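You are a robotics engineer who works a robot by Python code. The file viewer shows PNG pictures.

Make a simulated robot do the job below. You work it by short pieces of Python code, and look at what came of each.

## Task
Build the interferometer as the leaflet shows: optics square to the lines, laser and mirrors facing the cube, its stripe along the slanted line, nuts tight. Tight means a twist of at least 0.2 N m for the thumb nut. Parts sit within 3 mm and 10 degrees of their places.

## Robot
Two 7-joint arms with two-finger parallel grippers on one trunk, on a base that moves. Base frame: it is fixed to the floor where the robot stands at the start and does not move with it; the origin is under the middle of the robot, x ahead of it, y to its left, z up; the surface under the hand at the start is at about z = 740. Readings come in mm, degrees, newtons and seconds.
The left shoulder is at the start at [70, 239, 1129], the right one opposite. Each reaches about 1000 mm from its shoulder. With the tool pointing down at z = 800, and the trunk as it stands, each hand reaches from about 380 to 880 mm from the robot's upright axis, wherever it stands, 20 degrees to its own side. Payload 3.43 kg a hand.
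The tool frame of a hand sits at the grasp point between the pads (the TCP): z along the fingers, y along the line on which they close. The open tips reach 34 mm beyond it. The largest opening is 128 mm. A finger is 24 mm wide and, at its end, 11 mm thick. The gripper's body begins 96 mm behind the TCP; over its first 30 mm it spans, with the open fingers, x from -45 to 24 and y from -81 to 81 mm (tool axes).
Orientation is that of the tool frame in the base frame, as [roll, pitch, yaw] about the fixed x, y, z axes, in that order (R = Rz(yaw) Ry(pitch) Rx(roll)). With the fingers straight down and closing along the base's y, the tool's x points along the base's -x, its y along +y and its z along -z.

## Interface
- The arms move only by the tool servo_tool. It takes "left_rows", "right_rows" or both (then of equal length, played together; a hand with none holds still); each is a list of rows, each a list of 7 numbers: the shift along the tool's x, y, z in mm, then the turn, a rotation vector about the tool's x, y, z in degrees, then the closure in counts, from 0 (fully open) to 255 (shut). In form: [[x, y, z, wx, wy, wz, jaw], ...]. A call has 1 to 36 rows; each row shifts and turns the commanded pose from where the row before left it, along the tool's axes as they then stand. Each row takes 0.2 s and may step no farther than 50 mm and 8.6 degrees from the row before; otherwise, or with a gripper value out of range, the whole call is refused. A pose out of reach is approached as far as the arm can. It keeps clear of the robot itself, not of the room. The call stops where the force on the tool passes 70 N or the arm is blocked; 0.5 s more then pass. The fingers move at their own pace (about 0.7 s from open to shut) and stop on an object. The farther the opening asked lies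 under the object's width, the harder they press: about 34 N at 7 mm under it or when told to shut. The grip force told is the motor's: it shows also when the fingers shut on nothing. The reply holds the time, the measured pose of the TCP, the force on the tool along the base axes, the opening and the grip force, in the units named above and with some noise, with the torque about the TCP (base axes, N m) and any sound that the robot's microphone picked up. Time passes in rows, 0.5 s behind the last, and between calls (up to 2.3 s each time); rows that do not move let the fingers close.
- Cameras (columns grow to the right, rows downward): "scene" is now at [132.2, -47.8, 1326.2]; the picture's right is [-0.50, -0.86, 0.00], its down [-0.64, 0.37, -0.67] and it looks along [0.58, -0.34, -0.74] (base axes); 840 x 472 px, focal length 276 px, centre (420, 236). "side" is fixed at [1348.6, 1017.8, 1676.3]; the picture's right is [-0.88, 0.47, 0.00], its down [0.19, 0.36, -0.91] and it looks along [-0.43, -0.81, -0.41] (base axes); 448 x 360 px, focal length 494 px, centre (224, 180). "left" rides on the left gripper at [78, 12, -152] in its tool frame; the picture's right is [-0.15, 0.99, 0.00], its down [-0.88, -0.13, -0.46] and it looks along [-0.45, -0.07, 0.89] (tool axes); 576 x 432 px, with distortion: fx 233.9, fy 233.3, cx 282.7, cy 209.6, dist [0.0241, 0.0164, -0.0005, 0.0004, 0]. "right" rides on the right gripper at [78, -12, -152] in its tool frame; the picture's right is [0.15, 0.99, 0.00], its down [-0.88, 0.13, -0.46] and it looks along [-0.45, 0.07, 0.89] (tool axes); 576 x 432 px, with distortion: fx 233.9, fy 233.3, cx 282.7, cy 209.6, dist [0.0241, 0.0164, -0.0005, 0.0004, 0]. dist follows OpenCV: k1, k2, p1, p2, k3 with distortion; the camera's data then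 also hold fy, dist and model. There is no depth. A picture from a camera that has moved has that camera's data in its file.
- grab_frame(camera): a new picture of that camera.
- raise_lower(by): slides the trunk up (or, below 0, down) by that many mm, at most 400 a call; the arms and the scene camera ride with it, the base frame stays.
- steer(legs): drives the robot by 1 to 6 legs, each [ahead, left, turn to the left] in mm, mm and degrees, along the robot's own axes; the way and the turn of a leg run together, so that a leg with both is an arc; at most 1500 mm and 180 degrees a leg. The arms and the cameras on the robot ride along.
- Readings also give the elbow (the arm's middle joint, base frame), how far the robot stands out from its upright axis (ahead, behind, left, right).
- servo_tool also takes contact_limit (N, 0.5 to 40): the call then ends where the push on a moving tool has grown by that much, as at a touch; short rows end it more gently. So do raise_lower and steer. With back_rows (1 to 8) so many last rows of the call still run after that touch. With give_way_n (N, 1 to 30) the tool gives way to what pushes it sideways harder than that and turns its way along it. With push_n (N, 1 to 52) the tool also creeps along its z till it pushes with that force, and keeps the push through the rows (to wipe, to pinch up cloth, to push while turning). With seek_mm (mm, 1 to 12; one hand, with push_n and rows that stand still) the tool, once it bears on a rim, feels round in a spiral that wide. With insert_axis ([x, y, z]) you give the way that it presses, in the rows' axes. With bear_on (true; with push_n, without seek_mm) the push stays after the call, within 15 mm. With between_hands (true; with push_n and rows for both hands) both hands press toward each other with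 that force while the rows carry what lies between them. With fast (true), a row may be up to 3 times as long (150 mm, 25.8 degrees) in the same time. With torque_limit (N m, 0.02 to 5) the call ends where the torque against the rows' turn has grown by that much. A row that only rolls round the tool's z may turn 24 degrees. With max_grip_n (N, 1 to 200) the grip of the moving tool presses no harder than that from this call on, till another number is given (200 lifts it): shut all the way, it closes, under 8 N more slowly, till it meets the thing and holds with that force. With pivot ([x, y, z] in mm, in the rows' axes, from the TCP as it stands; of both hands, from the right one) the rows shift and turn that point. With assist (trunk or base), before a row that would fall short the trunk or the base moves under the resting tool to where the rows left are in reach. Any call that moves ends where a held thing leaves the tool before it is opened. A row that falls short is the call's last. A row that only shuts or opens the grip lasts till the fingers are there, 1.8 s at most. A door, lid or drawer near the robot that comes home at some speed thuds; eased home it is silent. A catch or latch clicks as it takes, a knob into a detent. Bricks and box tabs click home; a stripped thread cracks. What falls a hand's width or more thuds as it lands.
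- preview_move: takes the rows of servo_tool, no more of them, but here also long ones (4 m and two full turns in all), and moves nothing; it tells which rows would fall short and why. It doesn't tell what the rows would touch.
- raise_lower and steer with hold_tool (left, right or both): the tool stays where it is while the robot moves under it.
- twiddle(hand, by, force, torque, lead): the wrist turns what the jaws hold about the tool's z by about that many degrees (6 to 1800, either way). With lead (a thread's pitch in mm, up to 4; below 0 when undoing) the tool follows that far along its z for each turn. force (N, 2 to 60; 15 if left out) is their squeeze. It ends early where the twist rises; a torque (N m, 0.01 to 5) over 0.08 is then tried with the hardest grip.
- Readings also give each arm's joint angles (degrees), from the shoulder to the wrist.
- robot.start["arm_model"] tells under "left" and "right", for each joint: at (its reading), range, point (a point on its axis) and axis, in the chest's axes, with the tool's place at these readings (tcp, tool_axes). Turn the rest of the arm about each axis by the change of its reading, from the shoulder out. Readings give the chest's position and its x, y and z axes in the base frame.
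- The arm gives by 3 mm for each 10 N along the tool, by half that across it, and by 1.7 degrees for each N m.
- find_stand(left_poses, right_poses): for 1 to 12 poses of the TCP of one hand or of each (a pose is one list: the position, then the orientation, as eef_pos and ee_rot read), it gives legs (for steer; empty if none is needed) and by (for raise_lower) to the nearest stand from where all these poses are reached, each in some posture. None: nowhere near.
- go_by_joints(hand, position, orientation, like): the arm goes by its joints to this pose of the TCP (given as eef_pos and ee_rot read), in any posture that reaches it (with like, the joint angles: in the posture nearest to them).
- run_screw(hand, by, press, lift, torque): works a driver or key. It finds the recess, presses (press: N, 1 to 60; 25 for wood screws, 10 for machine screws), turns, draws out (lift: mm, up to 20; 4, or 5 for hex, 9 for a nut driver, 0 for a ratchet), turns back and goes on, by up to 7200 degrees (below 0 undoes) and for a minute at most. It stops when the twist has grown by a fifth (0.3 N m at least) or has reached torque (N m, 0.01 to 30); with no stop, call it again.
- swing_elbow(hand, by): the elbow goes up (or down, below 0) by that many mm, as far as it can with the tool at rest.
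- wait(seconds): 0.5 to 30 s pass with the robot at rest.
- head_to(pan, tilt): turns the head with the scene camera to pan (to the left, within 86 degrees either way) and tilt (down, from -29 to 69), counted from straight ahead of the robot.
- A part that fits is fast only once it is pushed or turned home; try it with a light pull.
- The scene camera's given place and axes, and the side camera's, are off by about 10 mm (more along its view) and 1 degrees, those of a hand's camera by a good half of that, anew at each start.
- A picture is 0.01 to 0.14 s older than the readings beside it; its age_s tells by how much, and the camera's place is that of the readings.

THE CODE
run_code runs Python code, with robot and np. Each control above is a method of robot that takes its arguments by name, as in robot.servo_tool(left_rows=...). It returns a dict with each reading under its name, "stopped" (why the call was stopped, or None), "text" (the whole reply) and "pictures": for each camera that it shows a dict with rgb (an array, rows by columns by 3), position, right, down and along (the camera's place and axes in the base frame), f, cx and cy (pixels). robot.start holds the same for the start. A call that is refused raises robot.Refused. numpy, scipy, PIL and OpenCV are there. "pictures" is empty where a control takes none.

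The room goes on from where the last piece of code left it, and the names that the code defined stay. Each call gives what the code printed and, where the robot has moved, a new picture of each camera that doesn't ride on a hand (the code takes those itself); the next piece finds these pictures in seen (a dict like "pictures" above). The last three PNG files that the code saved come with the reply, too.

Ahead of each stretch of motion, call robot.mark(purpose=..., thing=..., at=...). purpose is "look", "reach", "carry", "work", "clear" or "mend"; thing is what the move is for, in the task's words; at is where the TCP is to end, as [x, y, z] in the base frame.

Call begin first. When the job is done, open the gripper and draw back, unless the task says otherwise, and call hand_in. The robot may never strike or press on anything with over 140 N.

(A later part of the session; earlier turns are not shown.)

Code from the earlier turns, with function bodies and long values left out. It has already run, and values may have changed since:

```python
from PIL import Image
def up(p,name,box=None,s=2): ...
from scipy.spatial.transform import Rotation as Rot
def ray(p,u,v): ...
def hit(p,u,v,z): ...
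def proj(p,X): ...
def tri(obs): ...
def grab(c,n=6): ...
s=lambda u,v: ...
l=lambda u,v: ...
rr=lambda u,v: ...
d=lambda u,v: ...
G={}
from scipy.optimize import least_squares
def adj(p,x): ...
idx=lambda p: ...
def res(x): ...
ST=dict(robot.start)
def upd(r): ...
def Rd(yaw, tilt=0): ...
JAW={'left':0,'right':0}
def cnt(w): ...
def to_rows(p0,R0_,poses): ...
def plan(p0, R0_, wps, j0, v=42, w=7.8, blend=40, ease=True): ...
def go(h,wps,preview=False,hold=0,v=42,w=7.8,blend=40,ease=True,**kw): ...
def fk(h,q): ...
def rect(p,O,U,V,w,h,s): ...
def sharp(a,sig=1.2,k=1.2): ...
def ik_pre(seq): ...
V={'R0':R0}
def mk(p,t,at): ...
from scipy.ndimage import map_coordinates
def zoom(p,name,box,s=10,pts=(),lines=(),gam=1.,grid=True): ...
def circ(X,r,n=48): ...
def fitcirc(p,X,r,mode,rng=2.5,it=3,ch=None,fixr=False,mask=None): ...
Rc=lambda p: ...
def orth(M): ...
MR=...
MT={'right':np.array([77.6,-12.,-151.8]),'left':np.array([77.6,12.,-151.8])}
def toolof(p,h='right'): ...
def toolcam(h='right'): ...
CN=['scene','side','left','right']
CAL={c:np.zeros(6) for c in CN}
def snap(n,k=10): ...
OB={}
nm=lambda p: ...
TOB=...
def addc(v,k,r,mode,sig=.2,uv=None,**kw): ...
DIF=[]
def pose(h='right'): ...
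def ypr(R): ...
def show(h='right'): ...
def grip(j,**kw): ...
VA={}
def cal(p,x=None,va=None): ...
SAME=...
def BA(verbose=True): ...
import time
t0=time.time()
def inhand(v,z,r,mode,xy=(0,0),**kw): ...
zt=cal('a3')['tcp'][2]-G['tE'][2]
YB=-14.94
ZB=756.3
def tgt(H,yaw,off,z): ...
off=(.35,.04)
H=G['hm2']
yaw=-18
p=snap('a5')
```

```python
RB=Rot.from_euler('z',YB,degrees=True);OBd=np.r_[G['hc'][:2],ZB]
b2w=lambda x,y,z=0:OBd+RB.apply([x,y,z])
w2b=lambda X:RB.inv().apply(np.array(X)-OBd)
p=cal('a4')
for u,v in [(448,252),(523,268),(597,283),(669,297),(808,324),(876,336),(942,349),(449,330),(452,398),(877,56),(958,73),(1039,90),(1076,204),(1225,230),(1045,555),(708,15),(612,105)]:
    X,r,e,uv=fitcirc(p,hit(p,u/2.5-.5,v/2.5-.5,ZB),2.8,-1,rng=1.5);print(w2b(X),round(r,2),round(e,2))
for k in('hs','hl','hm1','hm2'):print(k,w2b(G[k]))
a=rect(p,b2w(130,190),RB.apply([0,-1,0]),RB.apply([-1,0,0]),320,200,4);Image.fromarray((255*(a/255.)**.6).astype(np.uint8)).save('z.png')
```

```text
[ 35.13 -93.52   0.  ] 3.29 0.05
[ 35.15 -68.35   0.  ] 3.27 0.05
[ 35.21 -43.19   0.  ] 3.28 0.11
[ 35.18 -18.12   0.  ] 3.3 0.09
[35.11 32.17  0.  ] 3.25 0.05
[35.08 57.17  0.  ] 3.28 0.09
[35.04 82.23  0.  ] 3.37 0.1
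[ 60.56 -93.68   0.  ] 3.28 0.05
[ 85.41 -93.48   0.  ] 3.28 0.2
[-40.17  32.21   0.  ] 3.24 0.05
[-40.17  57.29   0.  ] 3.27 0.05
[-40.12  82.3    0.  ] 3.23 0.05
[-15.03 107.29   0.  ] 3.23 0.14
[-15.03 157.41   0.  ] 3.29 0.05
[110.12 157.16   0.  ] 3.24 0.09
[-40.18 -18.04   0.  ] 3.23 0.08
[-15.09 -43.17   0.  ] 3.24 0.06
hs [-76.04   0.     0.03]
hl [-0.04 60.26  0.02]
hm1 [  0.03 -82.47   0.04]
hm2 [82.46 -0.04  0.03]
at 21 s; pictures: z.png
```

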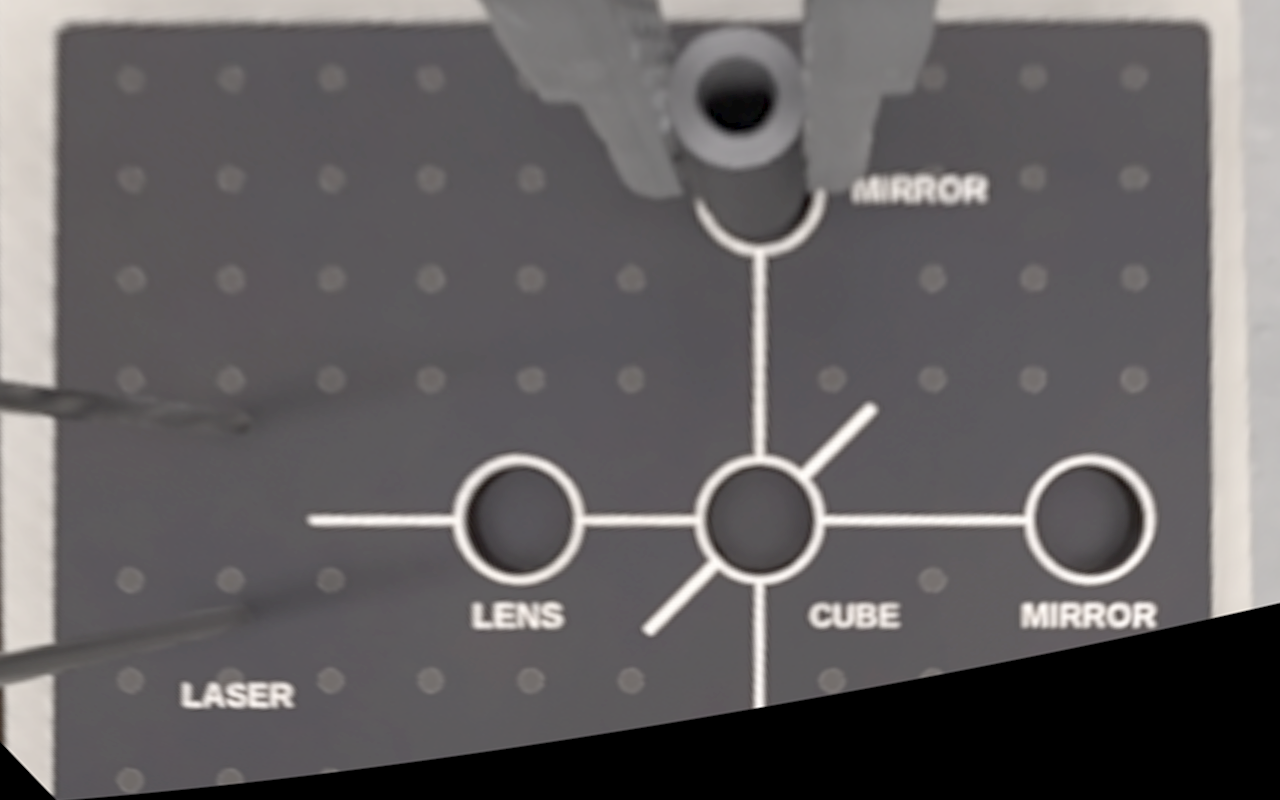

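```python
ZB=757.1;OBd[2]=ZB
HB=dict(hc=(0,0),hl=(0,60),hm1=(0,-82.2),hm2=(82.2,0),hs=(-75.8,0))
HW={k:b2w(*v) for k,v in HB.items()}
DOTS=[(10+25*i,7+25*j) for i in range(-4,5) for j in range(-4,7)]
def loc(v,quiet=False):
    VA.pop(v,None)
    for it in range(2):
        p=cal(v);g=p['rgb'].astype(float).mean(2);Xs=[];U=[]
        smp=lambda X:(lambda uv:map_coordinates(g,[uv[:,1],uv[:,0]],order=1,mode='nearest'))(proj(p,X))
        for d in DOTS:
            X=b2w(*d)
            if (X-p['position'])@p['along']<50:continue
            u=proj(p,X)[0]
            if not(8<u[0]<568 and 8<u[1]<255+u[0]*.11):continue
            Y,r,e,uv=fitcirc(p,X,3.25,-1,rng=2.2 if it==0 else 1.2,it=2)
            a,b=smp(circ(Y,2,12)),smp(circ(Y,4.8,12))
            if abs(r-3.25)<.3 and e<.2 and a.min()>b.max()+2 and np.linalg.norm(Y-X)<(2.5 if it==0 else .6):Xs.append(X);U.append(uv)
        for k,X in HW.items():
            u=proj(p,circ(X,15))
            if u.min()<3 or u[:,0].max()>572 or u[:,1].max()>290:continue
            Y,r,e,uv=fitcirc(p,X,15,'ring')
            if abs(r-14.95)<.25 and e<.12 and np.mean(smp(circ(Y,r))>130)>.85:Xs+=[X]*2;U+=[uv]*2
        if len(Xs)<4:print('loc: few',len(Xs));return cal(v)
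        so=least_squares(lambda a:np.r_[((proj(cal(V[v],None,a),Xs)-U)/.15).ravel(),a/[.6,.6,.6,.15,.15,.15]],np.zeros(6),loss='soft_l1')
        VA[v]=so.x
    p=cal(v)
    if not quiet:print('loc',v,len(Xs),'rms %.2f'%(.15*np.sqrt(np.mean(so.fun[:-6]**2))),so.x,'tcp',p['tcp'],ypr(p['R']))
    return p
snap('a6')
for v in('a1','a2','a4','a5','a6'):loc(v)
print(HW['hm2'],tgt(HW['hm2'],yaw,off,0))
```

```text
loc a1 16 rms 0.10 [ 0.48 -0.32  0.72  0.11 -0.08  0.02] tcp [ 507.   -370.55  855.96] [-13.56  -0.14  -0.3 ]
loc a2 12 rms 0.07 [ 0.28 -0.81  0.47  0.02 -0.13  0.06] tcp [ 515.99 -367.1   797.93] [-14.07  -0.15   0.14]
loc a4 47 rms 0.10 [-0.33 -0.17 -0.11  0.18 -0.15  0.02] tcp [ 640.7  -657.99  834.73] [-13.59  -0.05   0.23]
loc a5 45 rms 0.09 [ 0.54 -0.11  0.51  0.05 -0.18 -0.03] tcp [ 644.04 -662.01  813.99] [-18.19  -0.05   0.22]
loc a6 45 rms 0.10 [-0.78 -1.    0.08  0.06 -0.11  0.01] tcp [ 645.19 -660.66  814.  ] [-17.71  -0.07   0.26]
[ 644.08 -660.14  757.1 ] [ 644.4  -660.29    0.  ]
at 21 s; pictures: none, as the robot has not moved
```

```python
def rawpose(h='right'):
    return toolof(robot.grab_frame(camera=h)['pictures'][h],h)
EST=dict(p=cal('a6')['tcp'],R=cal('a6')['R'],P=.01,Q=.01)
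def pose(h='right'):
    return (EST['p'].copy(),EST['R']) if h=='right' else rawpose(h)
def setest(p):EST.update(p=p['tcp'].copy(),R=p['R'],P=.02,Q=.005)
def show(h='right'):
    t,R=rawpose(h)
    print('t',ST['time_s'],'| est',EST['p'],ypr(EST['R']),'raw',t,ypr(R),'F',ST[h+'_ft_force'],'T',ST[h+'_torque'],'w',ST[h+'_grip_width'],'g',ST[h+'_grasp_force'],'q',[int(a) for a in ST[h+'_joint angles']],'cz',ST['chest position'][2])
    for ln in ST['text'].split('\n'):
        if not ln.startswith(('left_','right_','time_s','trunk','robot x','stands','chest','head','right joints allow')): print('  >>',ln)
def go(wps,preview=False,hold=0,v=42,w=7.8,blend=40,ease=True,**kw):
    h='right';p0,R0_=pose();W=[];j=JAW[h];R=R0_
    for a in wps:
        if len(a)>2 and a[2] is not None:j=a[2]
        if a[1] is not None:R=a[1]
        W.append((a[0],R,j))
    ps=plan(p0,R0_,W,JAW[h],v,w,blend,ease);ps+=[ps[-1]]*hold
    rows=to_rows(p0,R0_,ps)
    if preview:
        print(len(rows),'rows',robot.preview_move(right_rows=rows[:36])['text']);return ps
    for i in range(0,len(rows),36):
        r=upd(robot.servo_tool(right_rows=rows[i:i+36],**kw))
        if r['stopped']:break
    JAW[h]=j;t,Rm=rawpose();q,Q=ps[-1][:2]
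    if r['stopped']:
        A=np.array([p0]+[a[0] for a in ps]);D=np.concatenate([np.linspace(A[i],A[i+1],40) for i in range(len(A)-1)]);q=D[np.linalg.norm(D-t,axis=1).argmin()]
    d=np.linalg.norm(q-p0)+3*np.degrees((R0_.inv()*Q).magnitude())
    P=EST['P']+min(1.5,.1+.006*d)**2;Qv=EST['Q']+min(.35,.02+.002*d)**2
    if np.linalg.norm(q-t)>3:P=9
    dr=(Rm*Q.inv()).as_rotvec()
    if np.degrees(np.linalg.norm(dr))>.9:Qv=1
    k=P/(P+.36);k2=Qv/(Qv+.012)
    EST.update(p=q+k*(t-q),R=Rot.from_rotvec(k2*dr)*Q,P=P*(1-k),Q=Qv*(1-k2))
    show();return r
H=HW['hm2']
go([(tgt(H,yaw,off,814),Rd(yaw)),(tgt(H,yaw,off,797),Rd(yaw))],v=2.5,ease=True,blend=0.1,contact_limit=6)
snap('a7');p=loc('a7');print(inhand('a7',zt,7,1));zoom(p,'z.png',(220,130,350,240),6,gam=.6)
```

```text
t 22.8 | est [ 644.36 -660.17  806.18] [-18.01  -0.06  -0.18] raw [ 643.92 -658.96  806.2 ] [-18.03  -0.13  -0.38] F [-0.8, 0.8, 1.6] T [0.04, 0.01, -0.03] w 23.7 g 33.8 q [67, 57, -59, 54, -106, 91, -168] cz 1127.6
  >> stopped in row 8 (right hand): the force on the tool changed by as much as was asked; the commanded pose now lies on the row's line, as far along as the tool got
loc a7 43 rms 0.10 [ 0.73 -0.83 -0.13  0.14 -0.17 -0.01] tcp [ 644.65 -659.8   806.08] [-18.04  -0.25  -0.19]
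(array([ 0.31,  0.07, 15.66]), np.float64(7.0965049089860415), 0.09309293944708541, array([279.94, 195.72]))
at 23 s; pictures: scene, side, z.png
```

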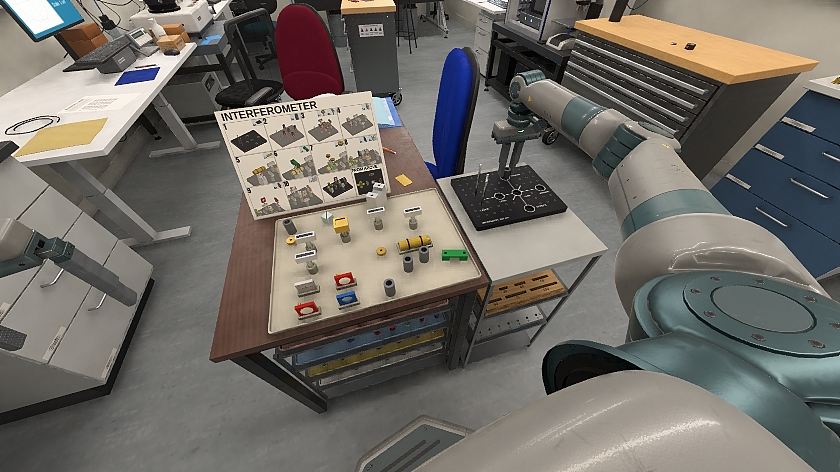

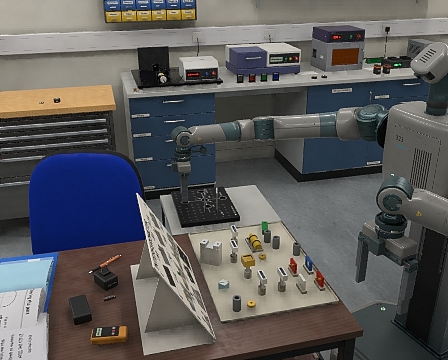

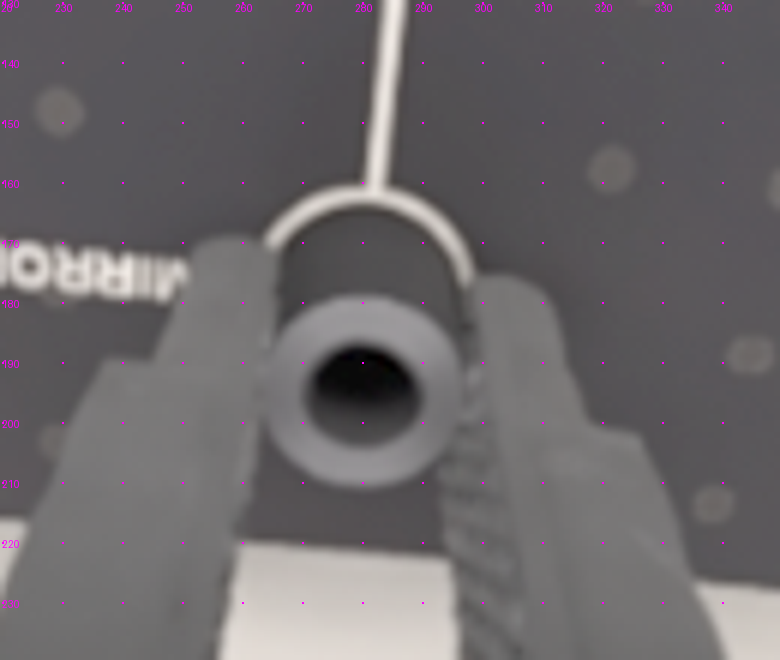

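```python
def fromypr(e):return Rot.from_euler('ZYX',e,degrees=True)*Rd(0)
EST.update(p=np.array([644.5,-659.9,806.0]),R=fromypr([-18.06,-.16,-.33]),P=.1,Q=.005)
def go(wps,preview=False,hold=0,v=42,w=7.8,blend=40,ease=True,**kw):
    h='right';p0,R0_=pose();W=[];j=JAW[h];R=R0_
    for a in wps:
        if len(a)>2 and a[2] is not None:j=a[2]
        if a[1] is not None:R=a[1]
        W.append((a[0],R,j))
    ps=plan(p0,R0_,W,JAW[h],v,w,blend,ease);ps+=[ps[-1]]*hold
    rows=to_rows(p0,R0_,ps)
    if preview:
        print(len(rows),'rows',robot.preview_move(right_rows=rows[:36])['text']);return ps
    for i in range(0,len(rows),36):
        r=upd(robot.servo_tool(right_rows=rows[i:i+36],**kw))
        if r['stopped']:break
    JAW[h]=j;t,Rm=rawpose();q,Q=ps[-1][:2]
    if r['stopped']:
        A=np.array([p0]+[a[0] for a in ps]);D=np.concatenate([np.linspace(A[i],A[i+1],40) for i in range(len(A)-1)]);q=D[np.linalg.norm(D-t,axis=1).argmin()]
    d=np.linalg.norm(q-p0)+3*np.degrees((R0_.inv()*Q).magnitude())
    P=EST['P']+min(.7,.08+.002*d)**2;Qv=EST['Q']+min(.05,.01+.0001*d)**2
    if np.linalg.norm(q-t)>3.5:P=9
    dr=(Rm*Q.inv()).as_rotvec()
    if np.degrees(np.linalg.norm(dr))>.9:Qv=1
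    k=P/(P+.36);k2=Qv/(Qv+.02)
    EST.update(p=q+k*(t-q),R=Rot.from_rotvec(k2*dr)*Q,P=P*(1-k),Q=Qv*(1-k2))
    print('innov',t-q,np.degrees(dr));show()
    if r['stopped'] and 'contact_limit' not in kw: raise RuntimeError('stopped')
    return r
def snap(n,k=8):
    p=grab('right',k);p['cam']='right';p['w']=ST['right_grip_width'];p['raw']=toolof(p)
    p['tcp'],p['R']=pose();p['position']=p['tcp']+p['R'].apply(MT['right']);p['right'],p['down'],p['along']=(p['R'].as_matrix()@MR['right']).T
    V[n]=p;VA.pop(n,None);return cal(p)
t,R=pose();X=G['tD']
mk('clear','post holder',[t[0],t[1],860])
grip(cnt(40))
snap('a8');loc('a8');print(fitcirc(cal('a8'),[*HW['hm2'][:2],790],7,1))
mk('reach','post holder',[X[0],X[1],798])
go([([t[0],t[1],870],Rd(-18)),([625,-600,930],Rd(-22)),([565,-440,930],Rd(-30)),([X[0],X[1],875],Rd(-35)),([X[0],X[1],828],None)],hold=1)
p=snap('b1');print(fitcirc(p,G['tD'],7,1)[0]-G['tD'],fitcirc(p,G['tC'],7,1)[0]-G['tC']);up(p,'r.png',s=2)
```

```text
t 23.3 | est [ 644.5 -659.9  806. ] [-18.06  -0.16  -0.33] raw [ 644.55 -660.05  806.41] [-18.06  -0.06  -0.37] F [-0.5, -1.0, -0.5] T [-0.01, 0.0, -0.04] w 39.7 g 0.1 q [67, 57, -59, 54, -106, 91, -168] cz 1127.7
loc a8 41 rms 0.10 [ 0.31 -0.23 -0.66  0.1  -0.1   0.02] tcp [ 644.81 -660.13  805.34] [-18.04  -0.22  -0.2 ]
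(array([ 644.43, -659.94,  790.  ]), np.float64(7.224344564274069), 0.10357965176440498, array([280.02, 195.7 ]))
innov [-0.35  1.21 -0.73] [-0.01  0.36 -0.18]
t 27.5 | est [ 501.22 -259.09  827.55] [-35.05   0.08  -0.06] raw [ 501.09 -258.63  827.27] [-35.18   0.29  -0.21] F [0.3, 0.1, -0.4] T [-0.01, -0.01, 0.01] w 39.7 g 0.0 q [66, 51, -69, 122, -101, 99, -77] cz 1127.9
[-0.03 -1.3   0.  ] [-0.16 -0.73  0.  ]
at 28 s; pictures: scene, side, r.png
```

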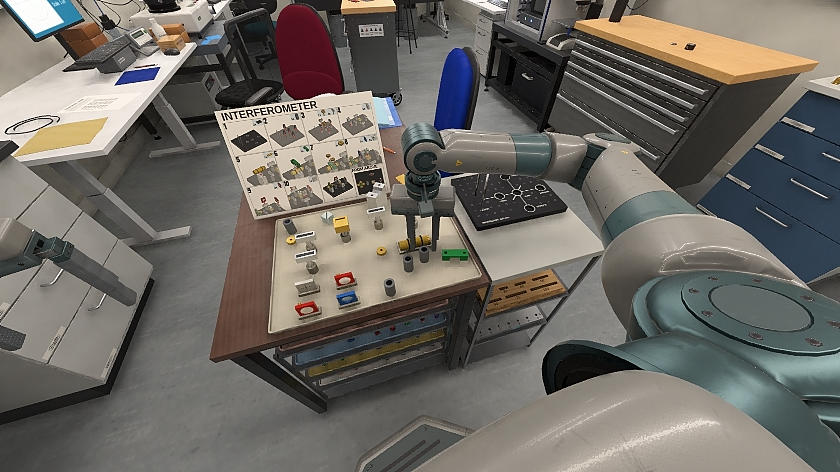

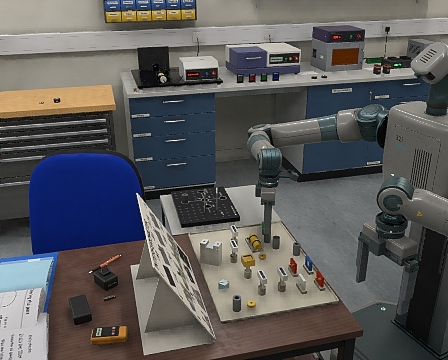

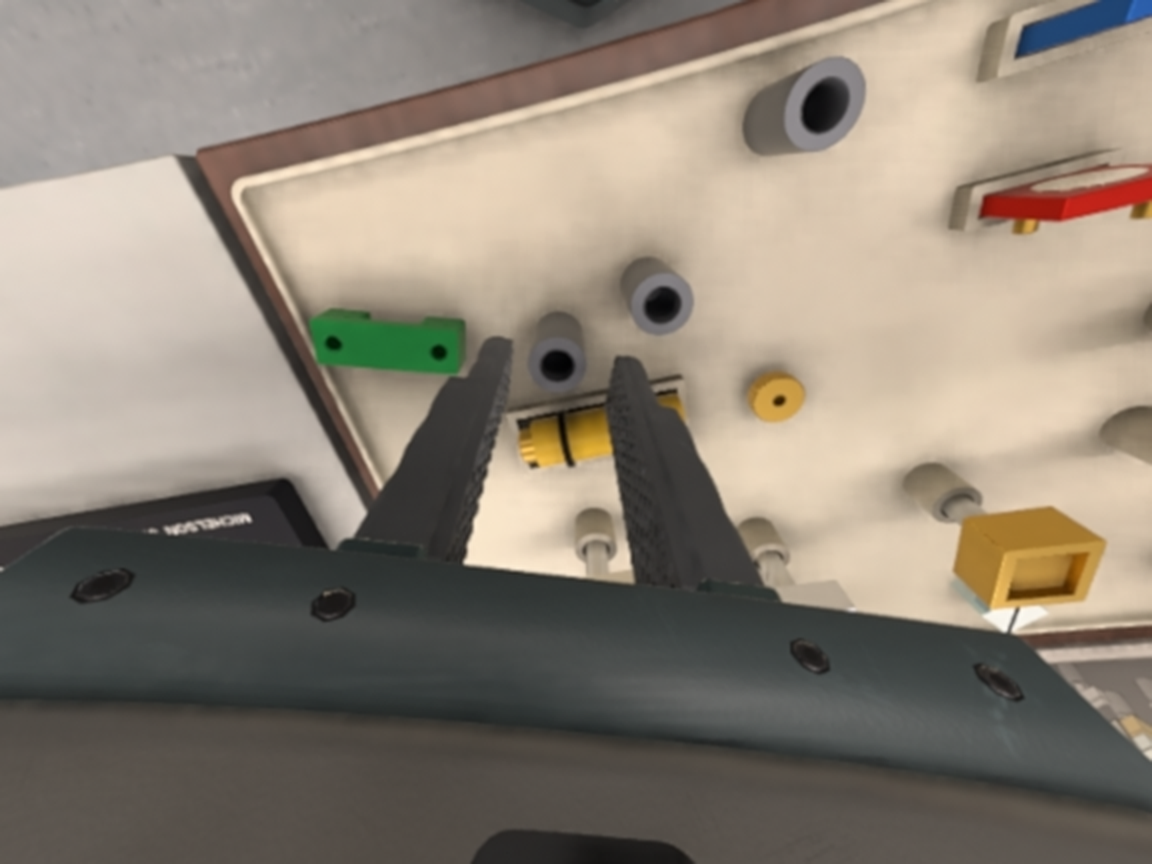

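```python
BO={}
def loc(v,quiet=False,est=False):
    VA.pop(v,None)
    for it in range(2):
        p=cal(v);g=p['rgb'].astype(float).mean(2);Xs=[];U=[]
        smp=lambda X:(lambda uv:map_coordinates(g,[uv[:,1],uv[:,0]],order=1,mode='nearest'))(proj(p,X))
        for d in DOTS:
            X=b2w(*d)
            if (X-p['position'])@p['along']<50:continue
            u=proj(p,X)[0]
            if not(8<u[0]<568 and 8<u[1]<255+u[0]*.11):continue
            Y,r,e,uv=fitcirc(p,X,3.25,-1,rng=2.2 if it==0 else 1.2,it=2)
            a,b=smp(circ(Y,2,12)),smp(circ(Y,4.8,12))
            if abs(r-3.25)<.3 and e<.2 and a.min()>b.max()+2 and np.linalg.norm(Y-X)<(3 if it==0 else .6):Xs.append(X);U.append(uv)
        for k in HB:
            X=b2w(*HB[k]);u=proj(p,circ(X,15))
            if u.min()<3 or u[:,0].max()>572 or u[:,1].max()>290:continue
            Y,r,e,uv=fitcirc(p,X,15,'ring')
            if abs(r-14.95)<.25 and e<.12 and np.mean(smp(circ(Y,r))>130)>.85:Xs+=[X]*2;U+=[uv]*2
        if len(Xs)<4:print('loc: few',len(Xs));return cal(v)
        so=least_squares(lambda a:np.r_[((proj(cal(V[v],None,a),Xs)-U)/.15).ravel(),a/[.6,.6,.6,.15,.15,.15]],np.zeros(6),loss='soft_l1')
        VA[v]=so.x
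    p=cal(v);BO[v]=(np.array([w2b(X) for X in Xs]),np.array(U))
    if not quiet:print('loc',v,len(Xs),'rms %.2f'%(.15*np.sqrt(np.mean(so.fun[:-6]**2))),so.x,'tcp',p['tcp'],ypr(p['R']))
    if est:EST.update(p=p['tcp'].copy(),P=.03)
    return p
for v in('a1','a2','a4','a5','a6','a7','R0'):loc(v,True)
for k in('tD','tC','tB'):addc('b1',k,7,1,rng=3.5)
for k in('cl1','cl2'):addc('b1',k,4,1)
addc('b1','n1',3,1)
X=fitcirc(cal('b1'),G['tD'],7,1)[0]
go([([X[0],X[1],818],None),([X[0],X[1],797.5],None)],v=20)
grip(255)
H=HW['hm1'];mk('carry','post holder',[H[0],H[1],806])
go([([X[0],X[1],860],None),([475,-510,860],None),([H[0],H[1],855],None),([H[0],H[1],820],None)],hold=2)
snap('b2');p=loc('b2',est=True);print(inhand('b2',16,7,1));up(p,'r.png',s=2)
```

```text
b1 tD [ 501.42 -261.13  781.68] r 7.14 e 0.06
b1 tC [ 496.74 -211.99  781.69] r 7.31 e 0.06
b1 tB [ 459.16 -142.19  781.69] r 7.36 e 0.06
b1 cl1 [ 478.46 -312.07  759.62] r 3.54 e 0.14
b1 cl2 [ 453.59 -353.24  759.64] r 3.28 e 0.12
b1 n1 [ 576.94 -174.22  753.12] r 2.82 e 0.04
innov [-1.53  0.44 -1.63] [0.17 0.26 0.01]
t 28.9 | est [ 500.79 -260.96  796.84] [-35.05   0.15  -0.06] raw [ 499.88 -260.7   795.87] [-35.04   0.39  -0.07] F [0.0, -1.0, -0.7] T [0.05, -0.02, -0.02] w 39.7 g 0.1 q [63, 51, -70, 121, -105, 96, -78] cz 1127.9
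t 29.4 | est [ 500.79 -260.96  796.84] [-35.05   0.15  -0.06] raw [ 502.16 -261.89  796.67] [-35.1    0.29  -0.2 ] F [0.5, 0.4, 0.2] T [-0.05, 0.0, 0.03] w 24.0 g 33.7 q [63, 51, -70, 121, -105, 96, -78] cz 1127.9
innov [ 1.65 -1.7   1.45] [-0.08 -0.   -0.  ]
t 33.8 | est [ 544.52 -719.46  820.92] [-35.05   0.13  -0.08] raw [ 545.12 -720.07  821.45] [-35.05   0.1   -0.13] F [-1.3, 0.7, -1.3] T [0.01, -0.01, 0.0] w 24.0 g 33.9 q [64, 73, -64, 67, -96, 87, -152] cz 1127.9
loc b2 44 rms 0.08 [-0.04 -0.74 -0.55  0.1  -0.16  0.04] tcp [ 544.48 -720.19  820.37] [-35.01   0.06   0.1 ]
(array([-1.1 ,  0.19, 16.  ]), np.float64(7.293262437521993), 0.04801263423928104, array([279.82, 197.28]))
at 34 s; pictures: scene, side, r.png
```

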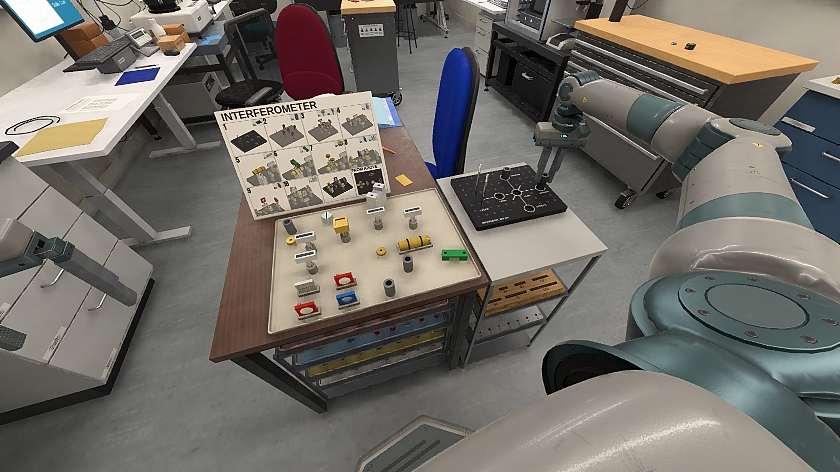

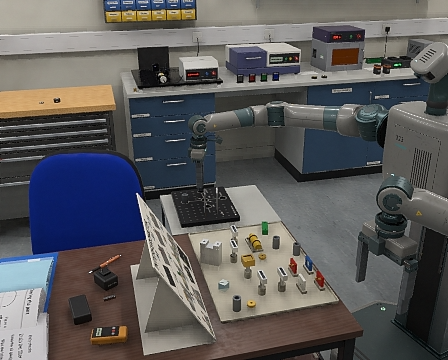

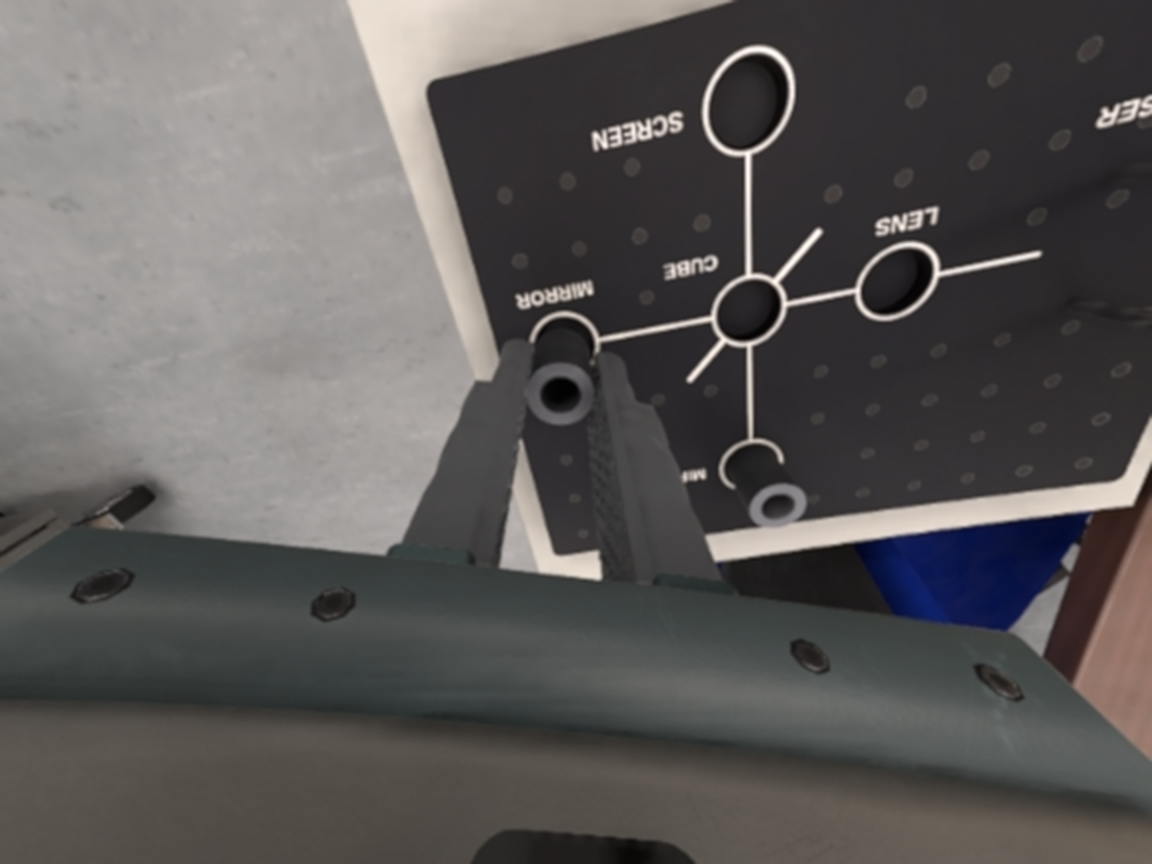

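```python
G['T_hm2']=np.r_[HW['hm2'][:2],790.]
addc('a8','T_hm2',7,1);addc('b2','T_hm2',7,1);loc('a8',True)
SAME.append(['T_hm2','T_hm1','T_hc','T_hl','T_hs'])
YOB=[(279.9,195.7),(279.82,197.28)]
def BA2(verbose=True,views=None):
    global OBd,RB,YB,ZB,HW
    O={(v,k):o for (v,k),o in OB.items() if V[v]['cam']=='right' and k not in HB and o[2]<.55}
    ks=sorted({k for _,k in O});ks=[k for k in ks if sum(1 for _,a in O if a==k)>1];ki={k:i for i,k in enumerate(ks)}
    by={v:[(ki[k],*o) for (a,k),o in O.items() if a==v and k in ki] for v in V};by={v:np.array(a) for v,a in by.items() if a}
    hv=[v for v in V if v in by or v in BO];n0=12+3*len(ks)
    def res(x):
        C=x[:6];X=x[12:n0].reshape(-1,3);A=dict(zip(hv,x[n0:].reshape(-1,6)));o=[];Rb=Rot.from_euler('z',x[9],degrees=True)
        for v in hv:
            p=cal(V[v],C,A[v])
            if v in by:a=by[v];o.append(((proj(p,X[a[:,0].astype(int)])-a[:,1:3])/a[:,3:]).ravel())
            if v in BO:o.append(((proj(p,x[6:9]+Rb.apply(BO[v][0]))-BO[v][1])/.2).ravel())
            o.append(A[v]/([.7,.7,.7,.12,.12,.12] if 'raw' in V[v] else [.8,.8,.8,.15,.15,.15]))
        tc=cal(toolcam(),C)
        for h,T,u,v in TOB:
            if h=='right':o.append((proj(tc,np.array(T)+[np.sign(T[0])*x[10],0,x[11]])[0]-[u,v])/.4)
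        o.append([hit(tc,u,v,16)[1]/.1 for u,v in YOB])
        for g in SAME:
            z=np.array([X[ki[k],2] for k in g if k in ki])
            if len(z)>1:o.append((z-z.mean())/.1)
        o.append(x[10:12]/[1,.7]);return np.concatenate(o)
    x0=np.r_[CAL['right'],OBd,YB,0,0,np.concatenate([G[k] for k in ks]),np.concatenate([VA.get(v,np.zeros(6)) for v in hv])]
    so=least_squares(res,x0,loss='soft_l1',f_scale=2,x_scale='jac',max_nfev=12)
    x=so.x;CAL['right']=x[:6];OBd=x[6:9];YB=x[9];ZB=OBd[2];RB=Rot.from_euler('z',YB,degrees=True);HW={k:b2w(*v) for k,v in HB.items()}
    for k in ks:G[k]=x[12+3*ki[k]:15+3*ki[k]]
    VA.update(zip(hv,x[n0:].reshape(-1,6)));sd=np.sqrt(np.diag(np.linalg.pinv(so.jac.T@so.jac)))
    print('cal',x[:6],sd[:6],'board',x[6:10],x[10:12],'rms',np.sqrt(np.mean(so.fun**2)))
    if verbose:
        for v in hv:print(v,VA[v],cal(v)['tcp'])
        print({k:G[k] for k in ks})
BA2()
```

```text
a8 T_hm2 [ 644.43 -659.94  790.  ] r 7.22 e 0.10
b2 T_hm2 [ 644.72 -659.67  790.  ] r 7.14 e 0.09
cal [ 1.84  1.68 13.25 -0.56  0.27 -0.5 ] [0.19 0.38 0.77 0.06 0.06 0.07] board [ 564.55 -638.76  756.96  -14.97] [-0.78 -0.17] rms 0.4630547744869641
R0 [ 0.12 -0.6   0.31 -0.02  0.06 -0.05] [ 400.57 -417.46 1003.89]
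a1 [ 0.28  0.06  0.64  0.03 -0.04  0.04] [ 506.8  -370.17  855.88]
a2 [ 0.09 -0.36  0.74  0.01 -0.06  0.09] [ 515.8  -366.64  798.19]
a4 [-0.47  0.13 -0.19  0.09 -0.06  0.02] [ 640.56 -657.69  834.65]
a5 [ 0.42  0.18  0.41 -0.03 -0.07 -0.03] [ 643.93 -661.72  813.9 ]
a6 [-0.9  -0.71 -0.   -0.02 -0.01  0.01] [ 645.06 -660.37  813.91]
a7 [ 0.61 -0.55 -0.22  0.06 -0.06 -0.01] [ 644.53 -659.51  805.98]
a8 [ 0.19  0.06 -0.75  0.02  0.    0.02] [ 644.69 -659.84  805.25]
b1 [ 0.6   0.22 -0.01 -0.02  0.01  0.03] [ 501.82 -258.87  827.54]
b2 [-0.16 -0.4  -0.65  0.06 -0.04  0.04] [ 544.37 -719.85  820.27]
{'T_hm2': array([ 643.97, -659.7 ,  790.59]), 'cl1': array([ 478.84, -311.35,  760.84]), 'cl2': array([ 454.27, -352.43,  760.82]), 'n1': array([ 576.18, -174.65,  755.49]), 'tB': array([ 459.63, -142.83,  783.24]), 'tC': array([ 496.99, -212.06,  783.22]), 'tD': array([ 501.47, -260.62,  783.27]), 'tE': array([ 515.14, -365.77,  783.24])}
at 34 s; pictures: none, as the robot has not moved
```

```python
def insert(pt,H,z_above,z_end,v=3,lim=6,R=None):
    # pt: point of the held part in the tool frame; it is brought over H, then down to z_end
    t,R0_=pose();R=R0_ if R is None else R;d=R.apply(pt)
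    r=go([(np.r_[H[:2],z_above]-d,R),(np.r_[H[:2],z_end]-d,R)],v=v,blend=1,contact_limit=lim)
    print('part point at',pose()[0]+d);return r
zt=14.2;c=inhand('b2',zt,7,1)[0];print(c)
EST.update(p=cal('b2')['tcp'].copy(),P=.03)
insert([c[0],c[1],zt+42],HW['hm1'],ZB+3,ZB-10.5)
snap('b3');p=loc('b3',est=True);print(inhand('b3',zt,7,1),'top',p['tcp'][2]-zt-ZB)
```

```text
[-0.33 -0.02 14.2 ]
innov [0.16 0.11 2.36] [-0.1  -0.2   0.02]
t 35.8 | est [ 543.23 -717.96  802.92] [-35.05   0.09  -0.07] raw [ 543.37 -717.86  805.02] [-35.03  -0.09  -0.04] F [1.3, -1.2, 3.4] T [-0.01, -0.05, 0.02] w 24.0 g 34.3 q [62, 73, -65, 67, -96, 85, -152] cz 1128.0
part point at [ 543.33 -718.16  746.72]
loc b3 43 rms 0.09 [-0.09  0.62  1.93  0.   -0.19  0.01] tcp [ 543.14 -717.34  804.85] [-35.03  -0.07   0.04]
(array([-0.33, -0.05, 14.2 ]), np.float64(7.212160950454598), 0.055701674486327235, array([279.79, 197.27])) top 33.68547501149567
at 36 s; pictures: scene, side
```

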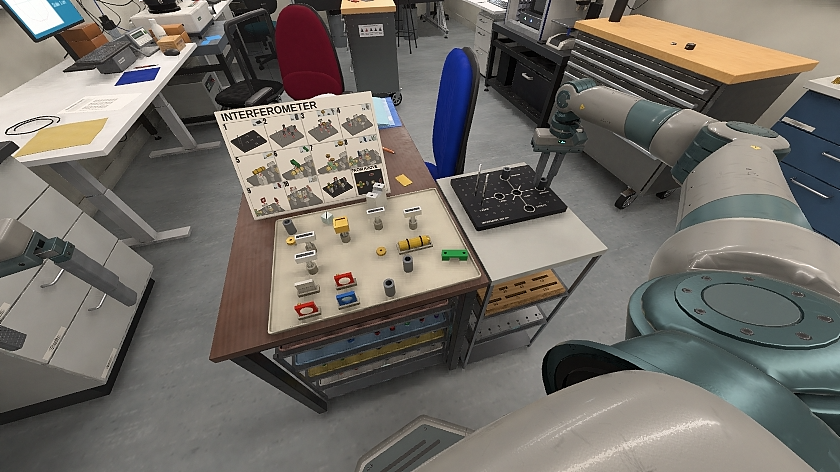

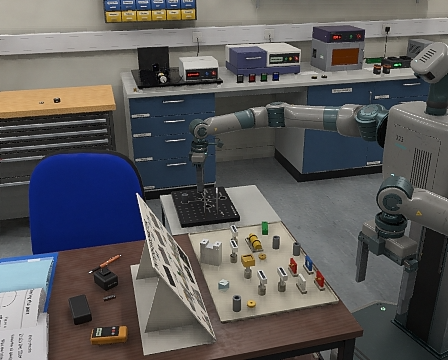

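```python
EST['p'][2]=802.9
def locpts(v,ks):
    X=np.array([G[k] for k in ks]);U=np.array([OB[v,k][:2] for k in ks])
    so=least_squares(lambda a:np.r_[((proj(cal(V[v],None,a),X)-U)/.25).ravel(),a/[.7,.7,.7,.12,.12,.12]],np.zeros(6),loss='soft_l1')
    VA[v]=so.x;p=cal(v);EST.update(p=p['tcp'].copy(),P=.1);print('locpts',so.x,np.abs(so.fun[:-6]).max()*.25);return p
def release(thing,w):
    t,R=pose();mk('clear',thing,t+[0,0,55]);grip(cnt(w));return t
t=release('post holder',40)
X=G['tC'];mk('reach','post holder',[X[0],X[1],798])
go([([t[0],t[1],865],None),([480,-510,865],None),([X[0],X[1],865],Rd(-25)),([X[0],X[1],828],None)],hold=1)
snap('c1')
for k in('tC','tB'):addc('c1',k,7,1,rng=3.5)
addc('c1','cl1',4,1);addc('c1','cl2',4,1);addc('c1','n1',3,1)
p=locpts('c1',['tC','tB','cl1','cl2']);up(p,'r0.png',s=2)
X,r,e,_=fitcirc(p,G['tC'],7,1);assert e<.15 and abs(r-7.2)<.3
go([([X[0],X[1],818],None),([X[0],X[1],798],None)],v=20)
grip(255);zt=798-X[2]
H=HW['hc'];mk('carry','post holder',[H[0],H[1],806])
go([([X[0],X[1],865],None),([485,-530,865],None),([H[0],H[1],860],None),([H[0],H[1],820],None)],hold=2)
snap('c2');p=loc('c2',est=True);print(inhand('c2',zt,7,1));up(p,'r.png',s=2)
```

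```text
t 36.8 | est [ 543.14 -717.34  802.9 ] [-35.05   0.09  -0.07] raw [ 543.74 -718.05  804.55] [-35.15   0.1   -0.06] F [0.9, -0.4, -0.2] T [0.01, 0.01, 0.0] w 39.7 g 0.1 q [62, 73, -65, 67, -96, 85, -152] cz 1127.9
innov [0.43 0.63 0.65] [ 0.14 -0.3   0.31]
t 41.4 | est [ 497.25 -211.68  828.38] [-24.92  -0.05   0.06] raw [ 497.42 -211.42  828.65] [-24.69  -0.21   0.26] F [0.5, 0.6, -0.2] T [-0.01, 0.0, 0.04] w 39.7 g 0.0 q [69, 46, -74, 123, -101, 97, -80] cz 1128.1
c1 tC [ 497.01 -212.1   783.22] r 7.03 e 0.09
c1 tB [ 459.88 -142.47  783.24] r 7.30 e 0.08
c1 cl1 [ 478.17 -311.11  760.84] r 3.38 e 0.10
c1 cl2 [ 453.45 -352.22  760.82] r 3.12 e 0.10
c1 n1 [ 579.84 -175.66  755.49] r 3.26 e 0.21
locpts [ 0.12 -0.06 -0.18 -0.04 -0.02  0.26] 0.13551853980354167
innov [-1.92 -0.1   1.02] [ 0.04 -0.19  0.34]
t 42.5 | est [ 496.6  -212.2   798.26] [-24.85  -0.09   0.09] raw [ 495.16 -212.27  799.02] [-24.58  -0.21   0.18] F [0.6, -0.9, 0.4] T [-0.02, -0.02, 0.0] w 39.7 g 0.1 q [67, 46, -76, 122, -105, 95, -81] cz 1128.1
t 43.1 | est [ 496.6  -212.2   798.26] [-24.85  -0.09   0.09] raw [ 496.39 -211.4   799.12] [-24.62  -0.22   0.11] F [-0.2, -0.9, 2.1] T [-0.02, -0.01, -0.01] w 23.7 g 34.0 q [67, 46, -76, 122, -105, 95, -81] cz 1128.2
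innov [-1.85  0.82 -1.47] [-0.12  0.19 -0.39]
t 47.7 | est [ 563.41 -638.26  819.09] [-24.95  -0.06   0.04] raw [ 562.7  -637.94  818.53] [-25.24   0.04  -0.1 ] F [0.5, 0.1, 0.2] T [0.01, 0.03, 0.03] w 23.7 g 34.2 q [67, 72, -69, 79, -96, 87, -149] cz 1127.6
loc c2 44 rms 0.08 [-0.36 -0.99 -0.02 -0.05  0.01 -0.17] tcp [ 563.05 -639.24  819.08] [-25.12  -0.06  -0.01]
(array([-0.64,  0.04, 14.78]), np.float64(7.089276625828501), 0.05476905342675131, array([279.85, 197.34]))
at 48 s; pictures: scene, side, r0.png, r.png
```

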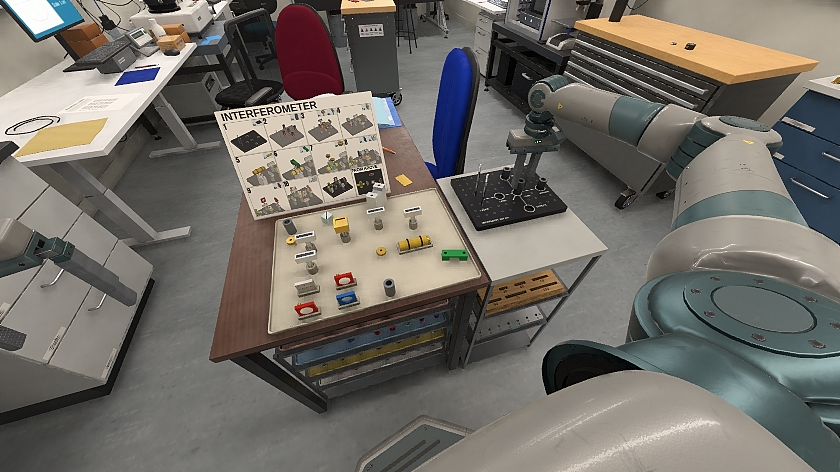

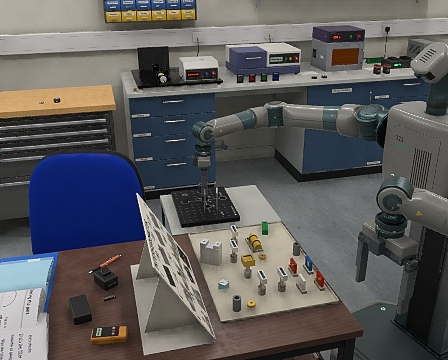

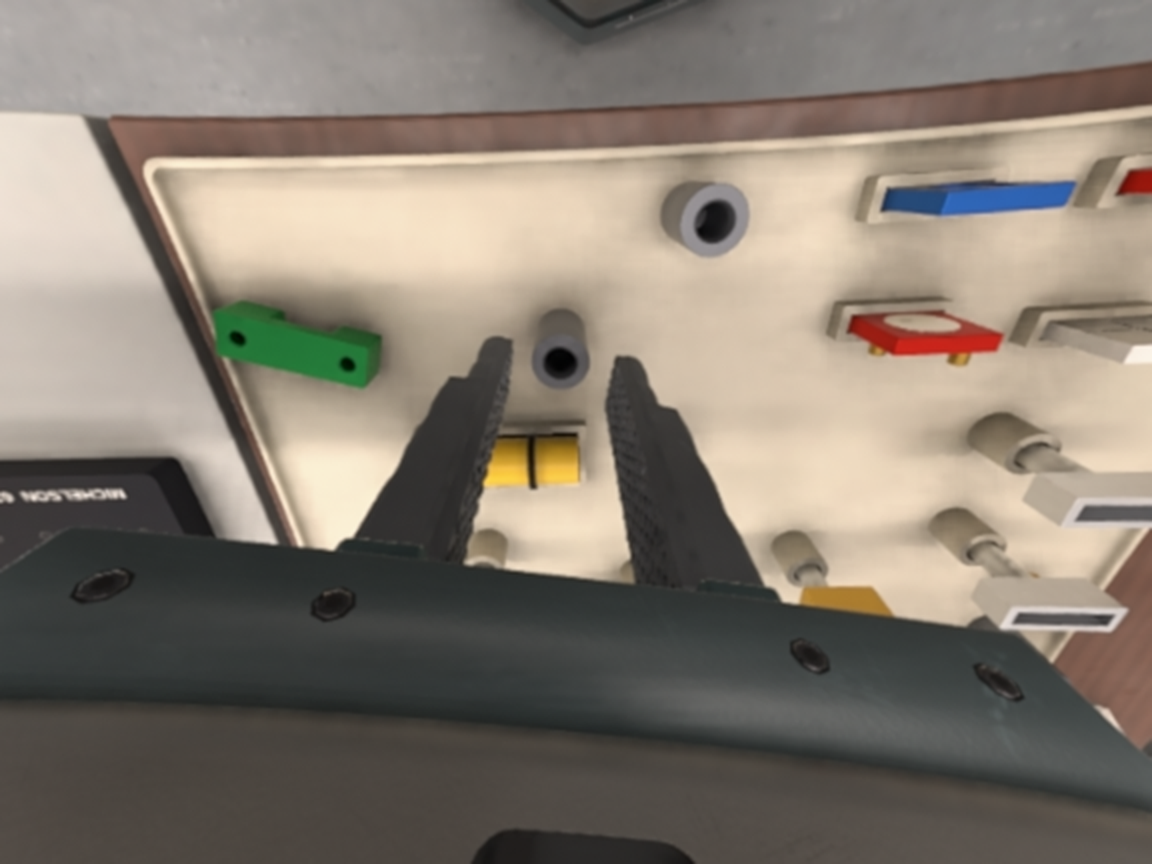

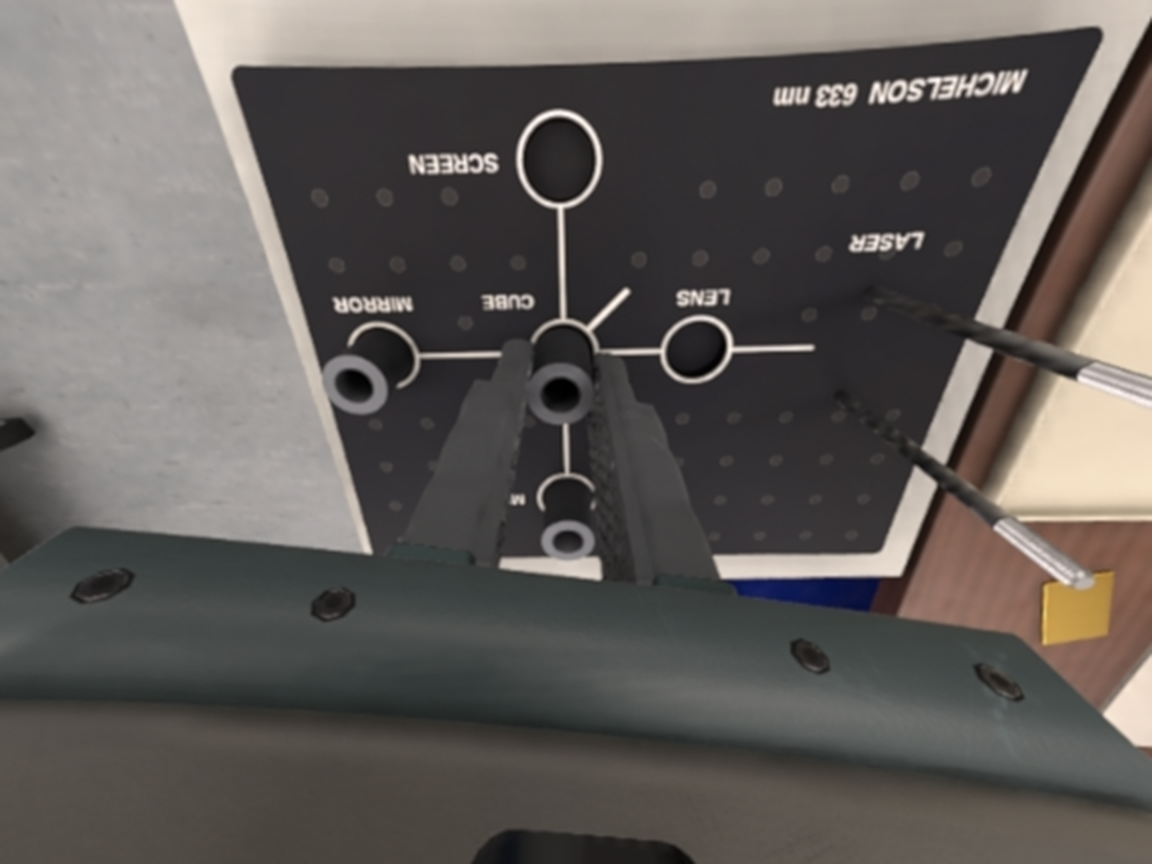

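```python
OB.pop(('c1','n1'))
def seat_tube(v,h):
    c=inhand(v,zt,7,1)[0];YOB.append(tuple(inhand(v,zt,7,1)[3]))
    insert([c[0],c[1],zt+42],HW[h],ZB+3,ZB-10)
    snap(v+'s');p=loc(v+'s');c2=inhand(v+'s',zt,7,1)[0];top=p['tcp'][2]-zt-ZB;print('slip',c2-c,'top',top)
    assert top<35.5 and np.abs(c2-c).max()<.6
    EST['p'][:2]=p['tcp'][:2];BO.pop(v+'s',None)
seat_tube('c2','hc')
t=release('post holder',40)
X=G['tB'];mk('reach','post holder',[X[0],X[1],798])
go([([t[0],t[1],865],None),([480,-530,865],None),([X[0],X[1],865],Rd(-20)),([X[0],X[1],828],None)],hold=1)
p=snap('d1');up(p,'r0.png',s=2)
X,r,e,_=fitcirc(p,G['tB'],7,1,rng=3.5);print(X-G['tB'],r,e);assert e<.15 and abs(r-7.2)<.3
go([([X[0],X[1],818],None),([X[0],X[1],798],None)],v=20)
grip(255);zt=798-X[2];snap('d1g')
H=HW['hl'];mk('carry','post holder',[H[0],H[1],806])
go([([X[0],X[1],865],None),([485,-570,865],None),([H[0],H[1],860],None),([H[0],H[1],820],None)],hold=2)
snap('d2');p=loc('d2',est=True);print(inhand('d2',zt,7,1));up(p,'r.png',s=2)
```

```text
innov [ 0.36 -1.26  2.67] [-0.05 -0.01 -0.19]
t 49.5 | est [ 563.92 -638.67  804.02] [-24.99  -0.06   0.03] raw [ 564.24 -639.8   806.41] [-25.14  -0.08  -0.01] F [0.4, 0.5, 4.3] T [0.06, -0.04, -0.01] w 23.7 g 33.2 q [65, 71, -69, 78, -96, 85, -149] cz 1127.7
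part point at [ 564.59 -638.89  747.24]
loc c2s 43 rms 0.08 [-0.    0.19  2.21 -0.   -0.03 -0.12] tcp [ 563.92 -638.48  806.23] [-25.11  -0.09   0.04]
slip [-0.   -0.02  0.  ] top 34.49090747128821
t 51.0 | est [ 563.92 -638.48  804.02] [-24.99  -0.06   0.03] raw [ 563.92 -639.17  806.15] [-25.18   0.1   -0.06] F [-0.3, -0.4, -1.1] T [0.01, 0.02, 0.0] w 39.8 g 0.0 q [65, 71, -69, 78, -96, 85, -149] cz 1127.6
innov [ 0.13 -0.49  1.26] [0.1  0.16 0.2 ]
t 55.5 | est [ 459.71 -143.12  828.75] [-19.95   0.04   0.01] raw [ 459.76 -143.32  829.26] [-19.8    0.18   0.04] F [0.4, 0.1, 1.0] T [0.02, -0.02, -0.01] w 39.8 g 0.1 q [72, 37, -79, 128, -101, 98, -71] cz 1128.2
[0.4  0.37 0.  ] 6.928982533908038 0.05789307214584527
innov [-0.62  0.49 -1.  ] [-0.03  0.19  0.26]
t 56.6 | est [ 459.78 -142.27  797.61] [-19.9    0.08  -0.01] raw [ 459.41 -141.98  797.  ] [-19.69   0.21  -0.09] F [-0.1, 0.8, -0.5] T [-0.02, -0.04, -0.02] w 39.8 g 0.0 q [69, 37, -81, 127, -105, 96, -73] cz 1128.2
t 57.1 | est [ 459.78 -142.27  797.61] [-19.9    0.08  -0.01] raw [ 458.82 -141.99  796.92] [-19.7    0.26  -0.15] F [-0.6, 0.8, -0.4] T [-0.03, -0.01, 0.0] w 23.3 g 33.8 q [69, 37, -81, 127, -105, 96, -73] cz 1128.2
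innov [-0.54 -1.31  0.87] [0.01 0.17 0.04]
t 61.9 | est [ 579.71 -581.63  820.55] [-19.89   0.12  -0.02] raw [ 579.51 -582.1   820.87] [-19.86   0.24  -0.06] F [0.2, -0.2, 0.2] T [0.02, 0.02, 0.0] w 23.3 g 33.6 q [70, 69, -73, 84, -96, 87, -146] cz 1128.4
loc d2 43 rms 0.09 [-0.81 -0.12 -0.78  0.09  0.13  0.07] tcp [ 578.9  -581.75  819.77] [-19.82   0.27   0.02]
(array([ 0.29, -0.1 , 14.76]), np.float64(7.147257888377663), 0.051454210599337635, array([279.85, 196.17]))
at 62 s; pictures: scene, side, r0.png, r.png
```

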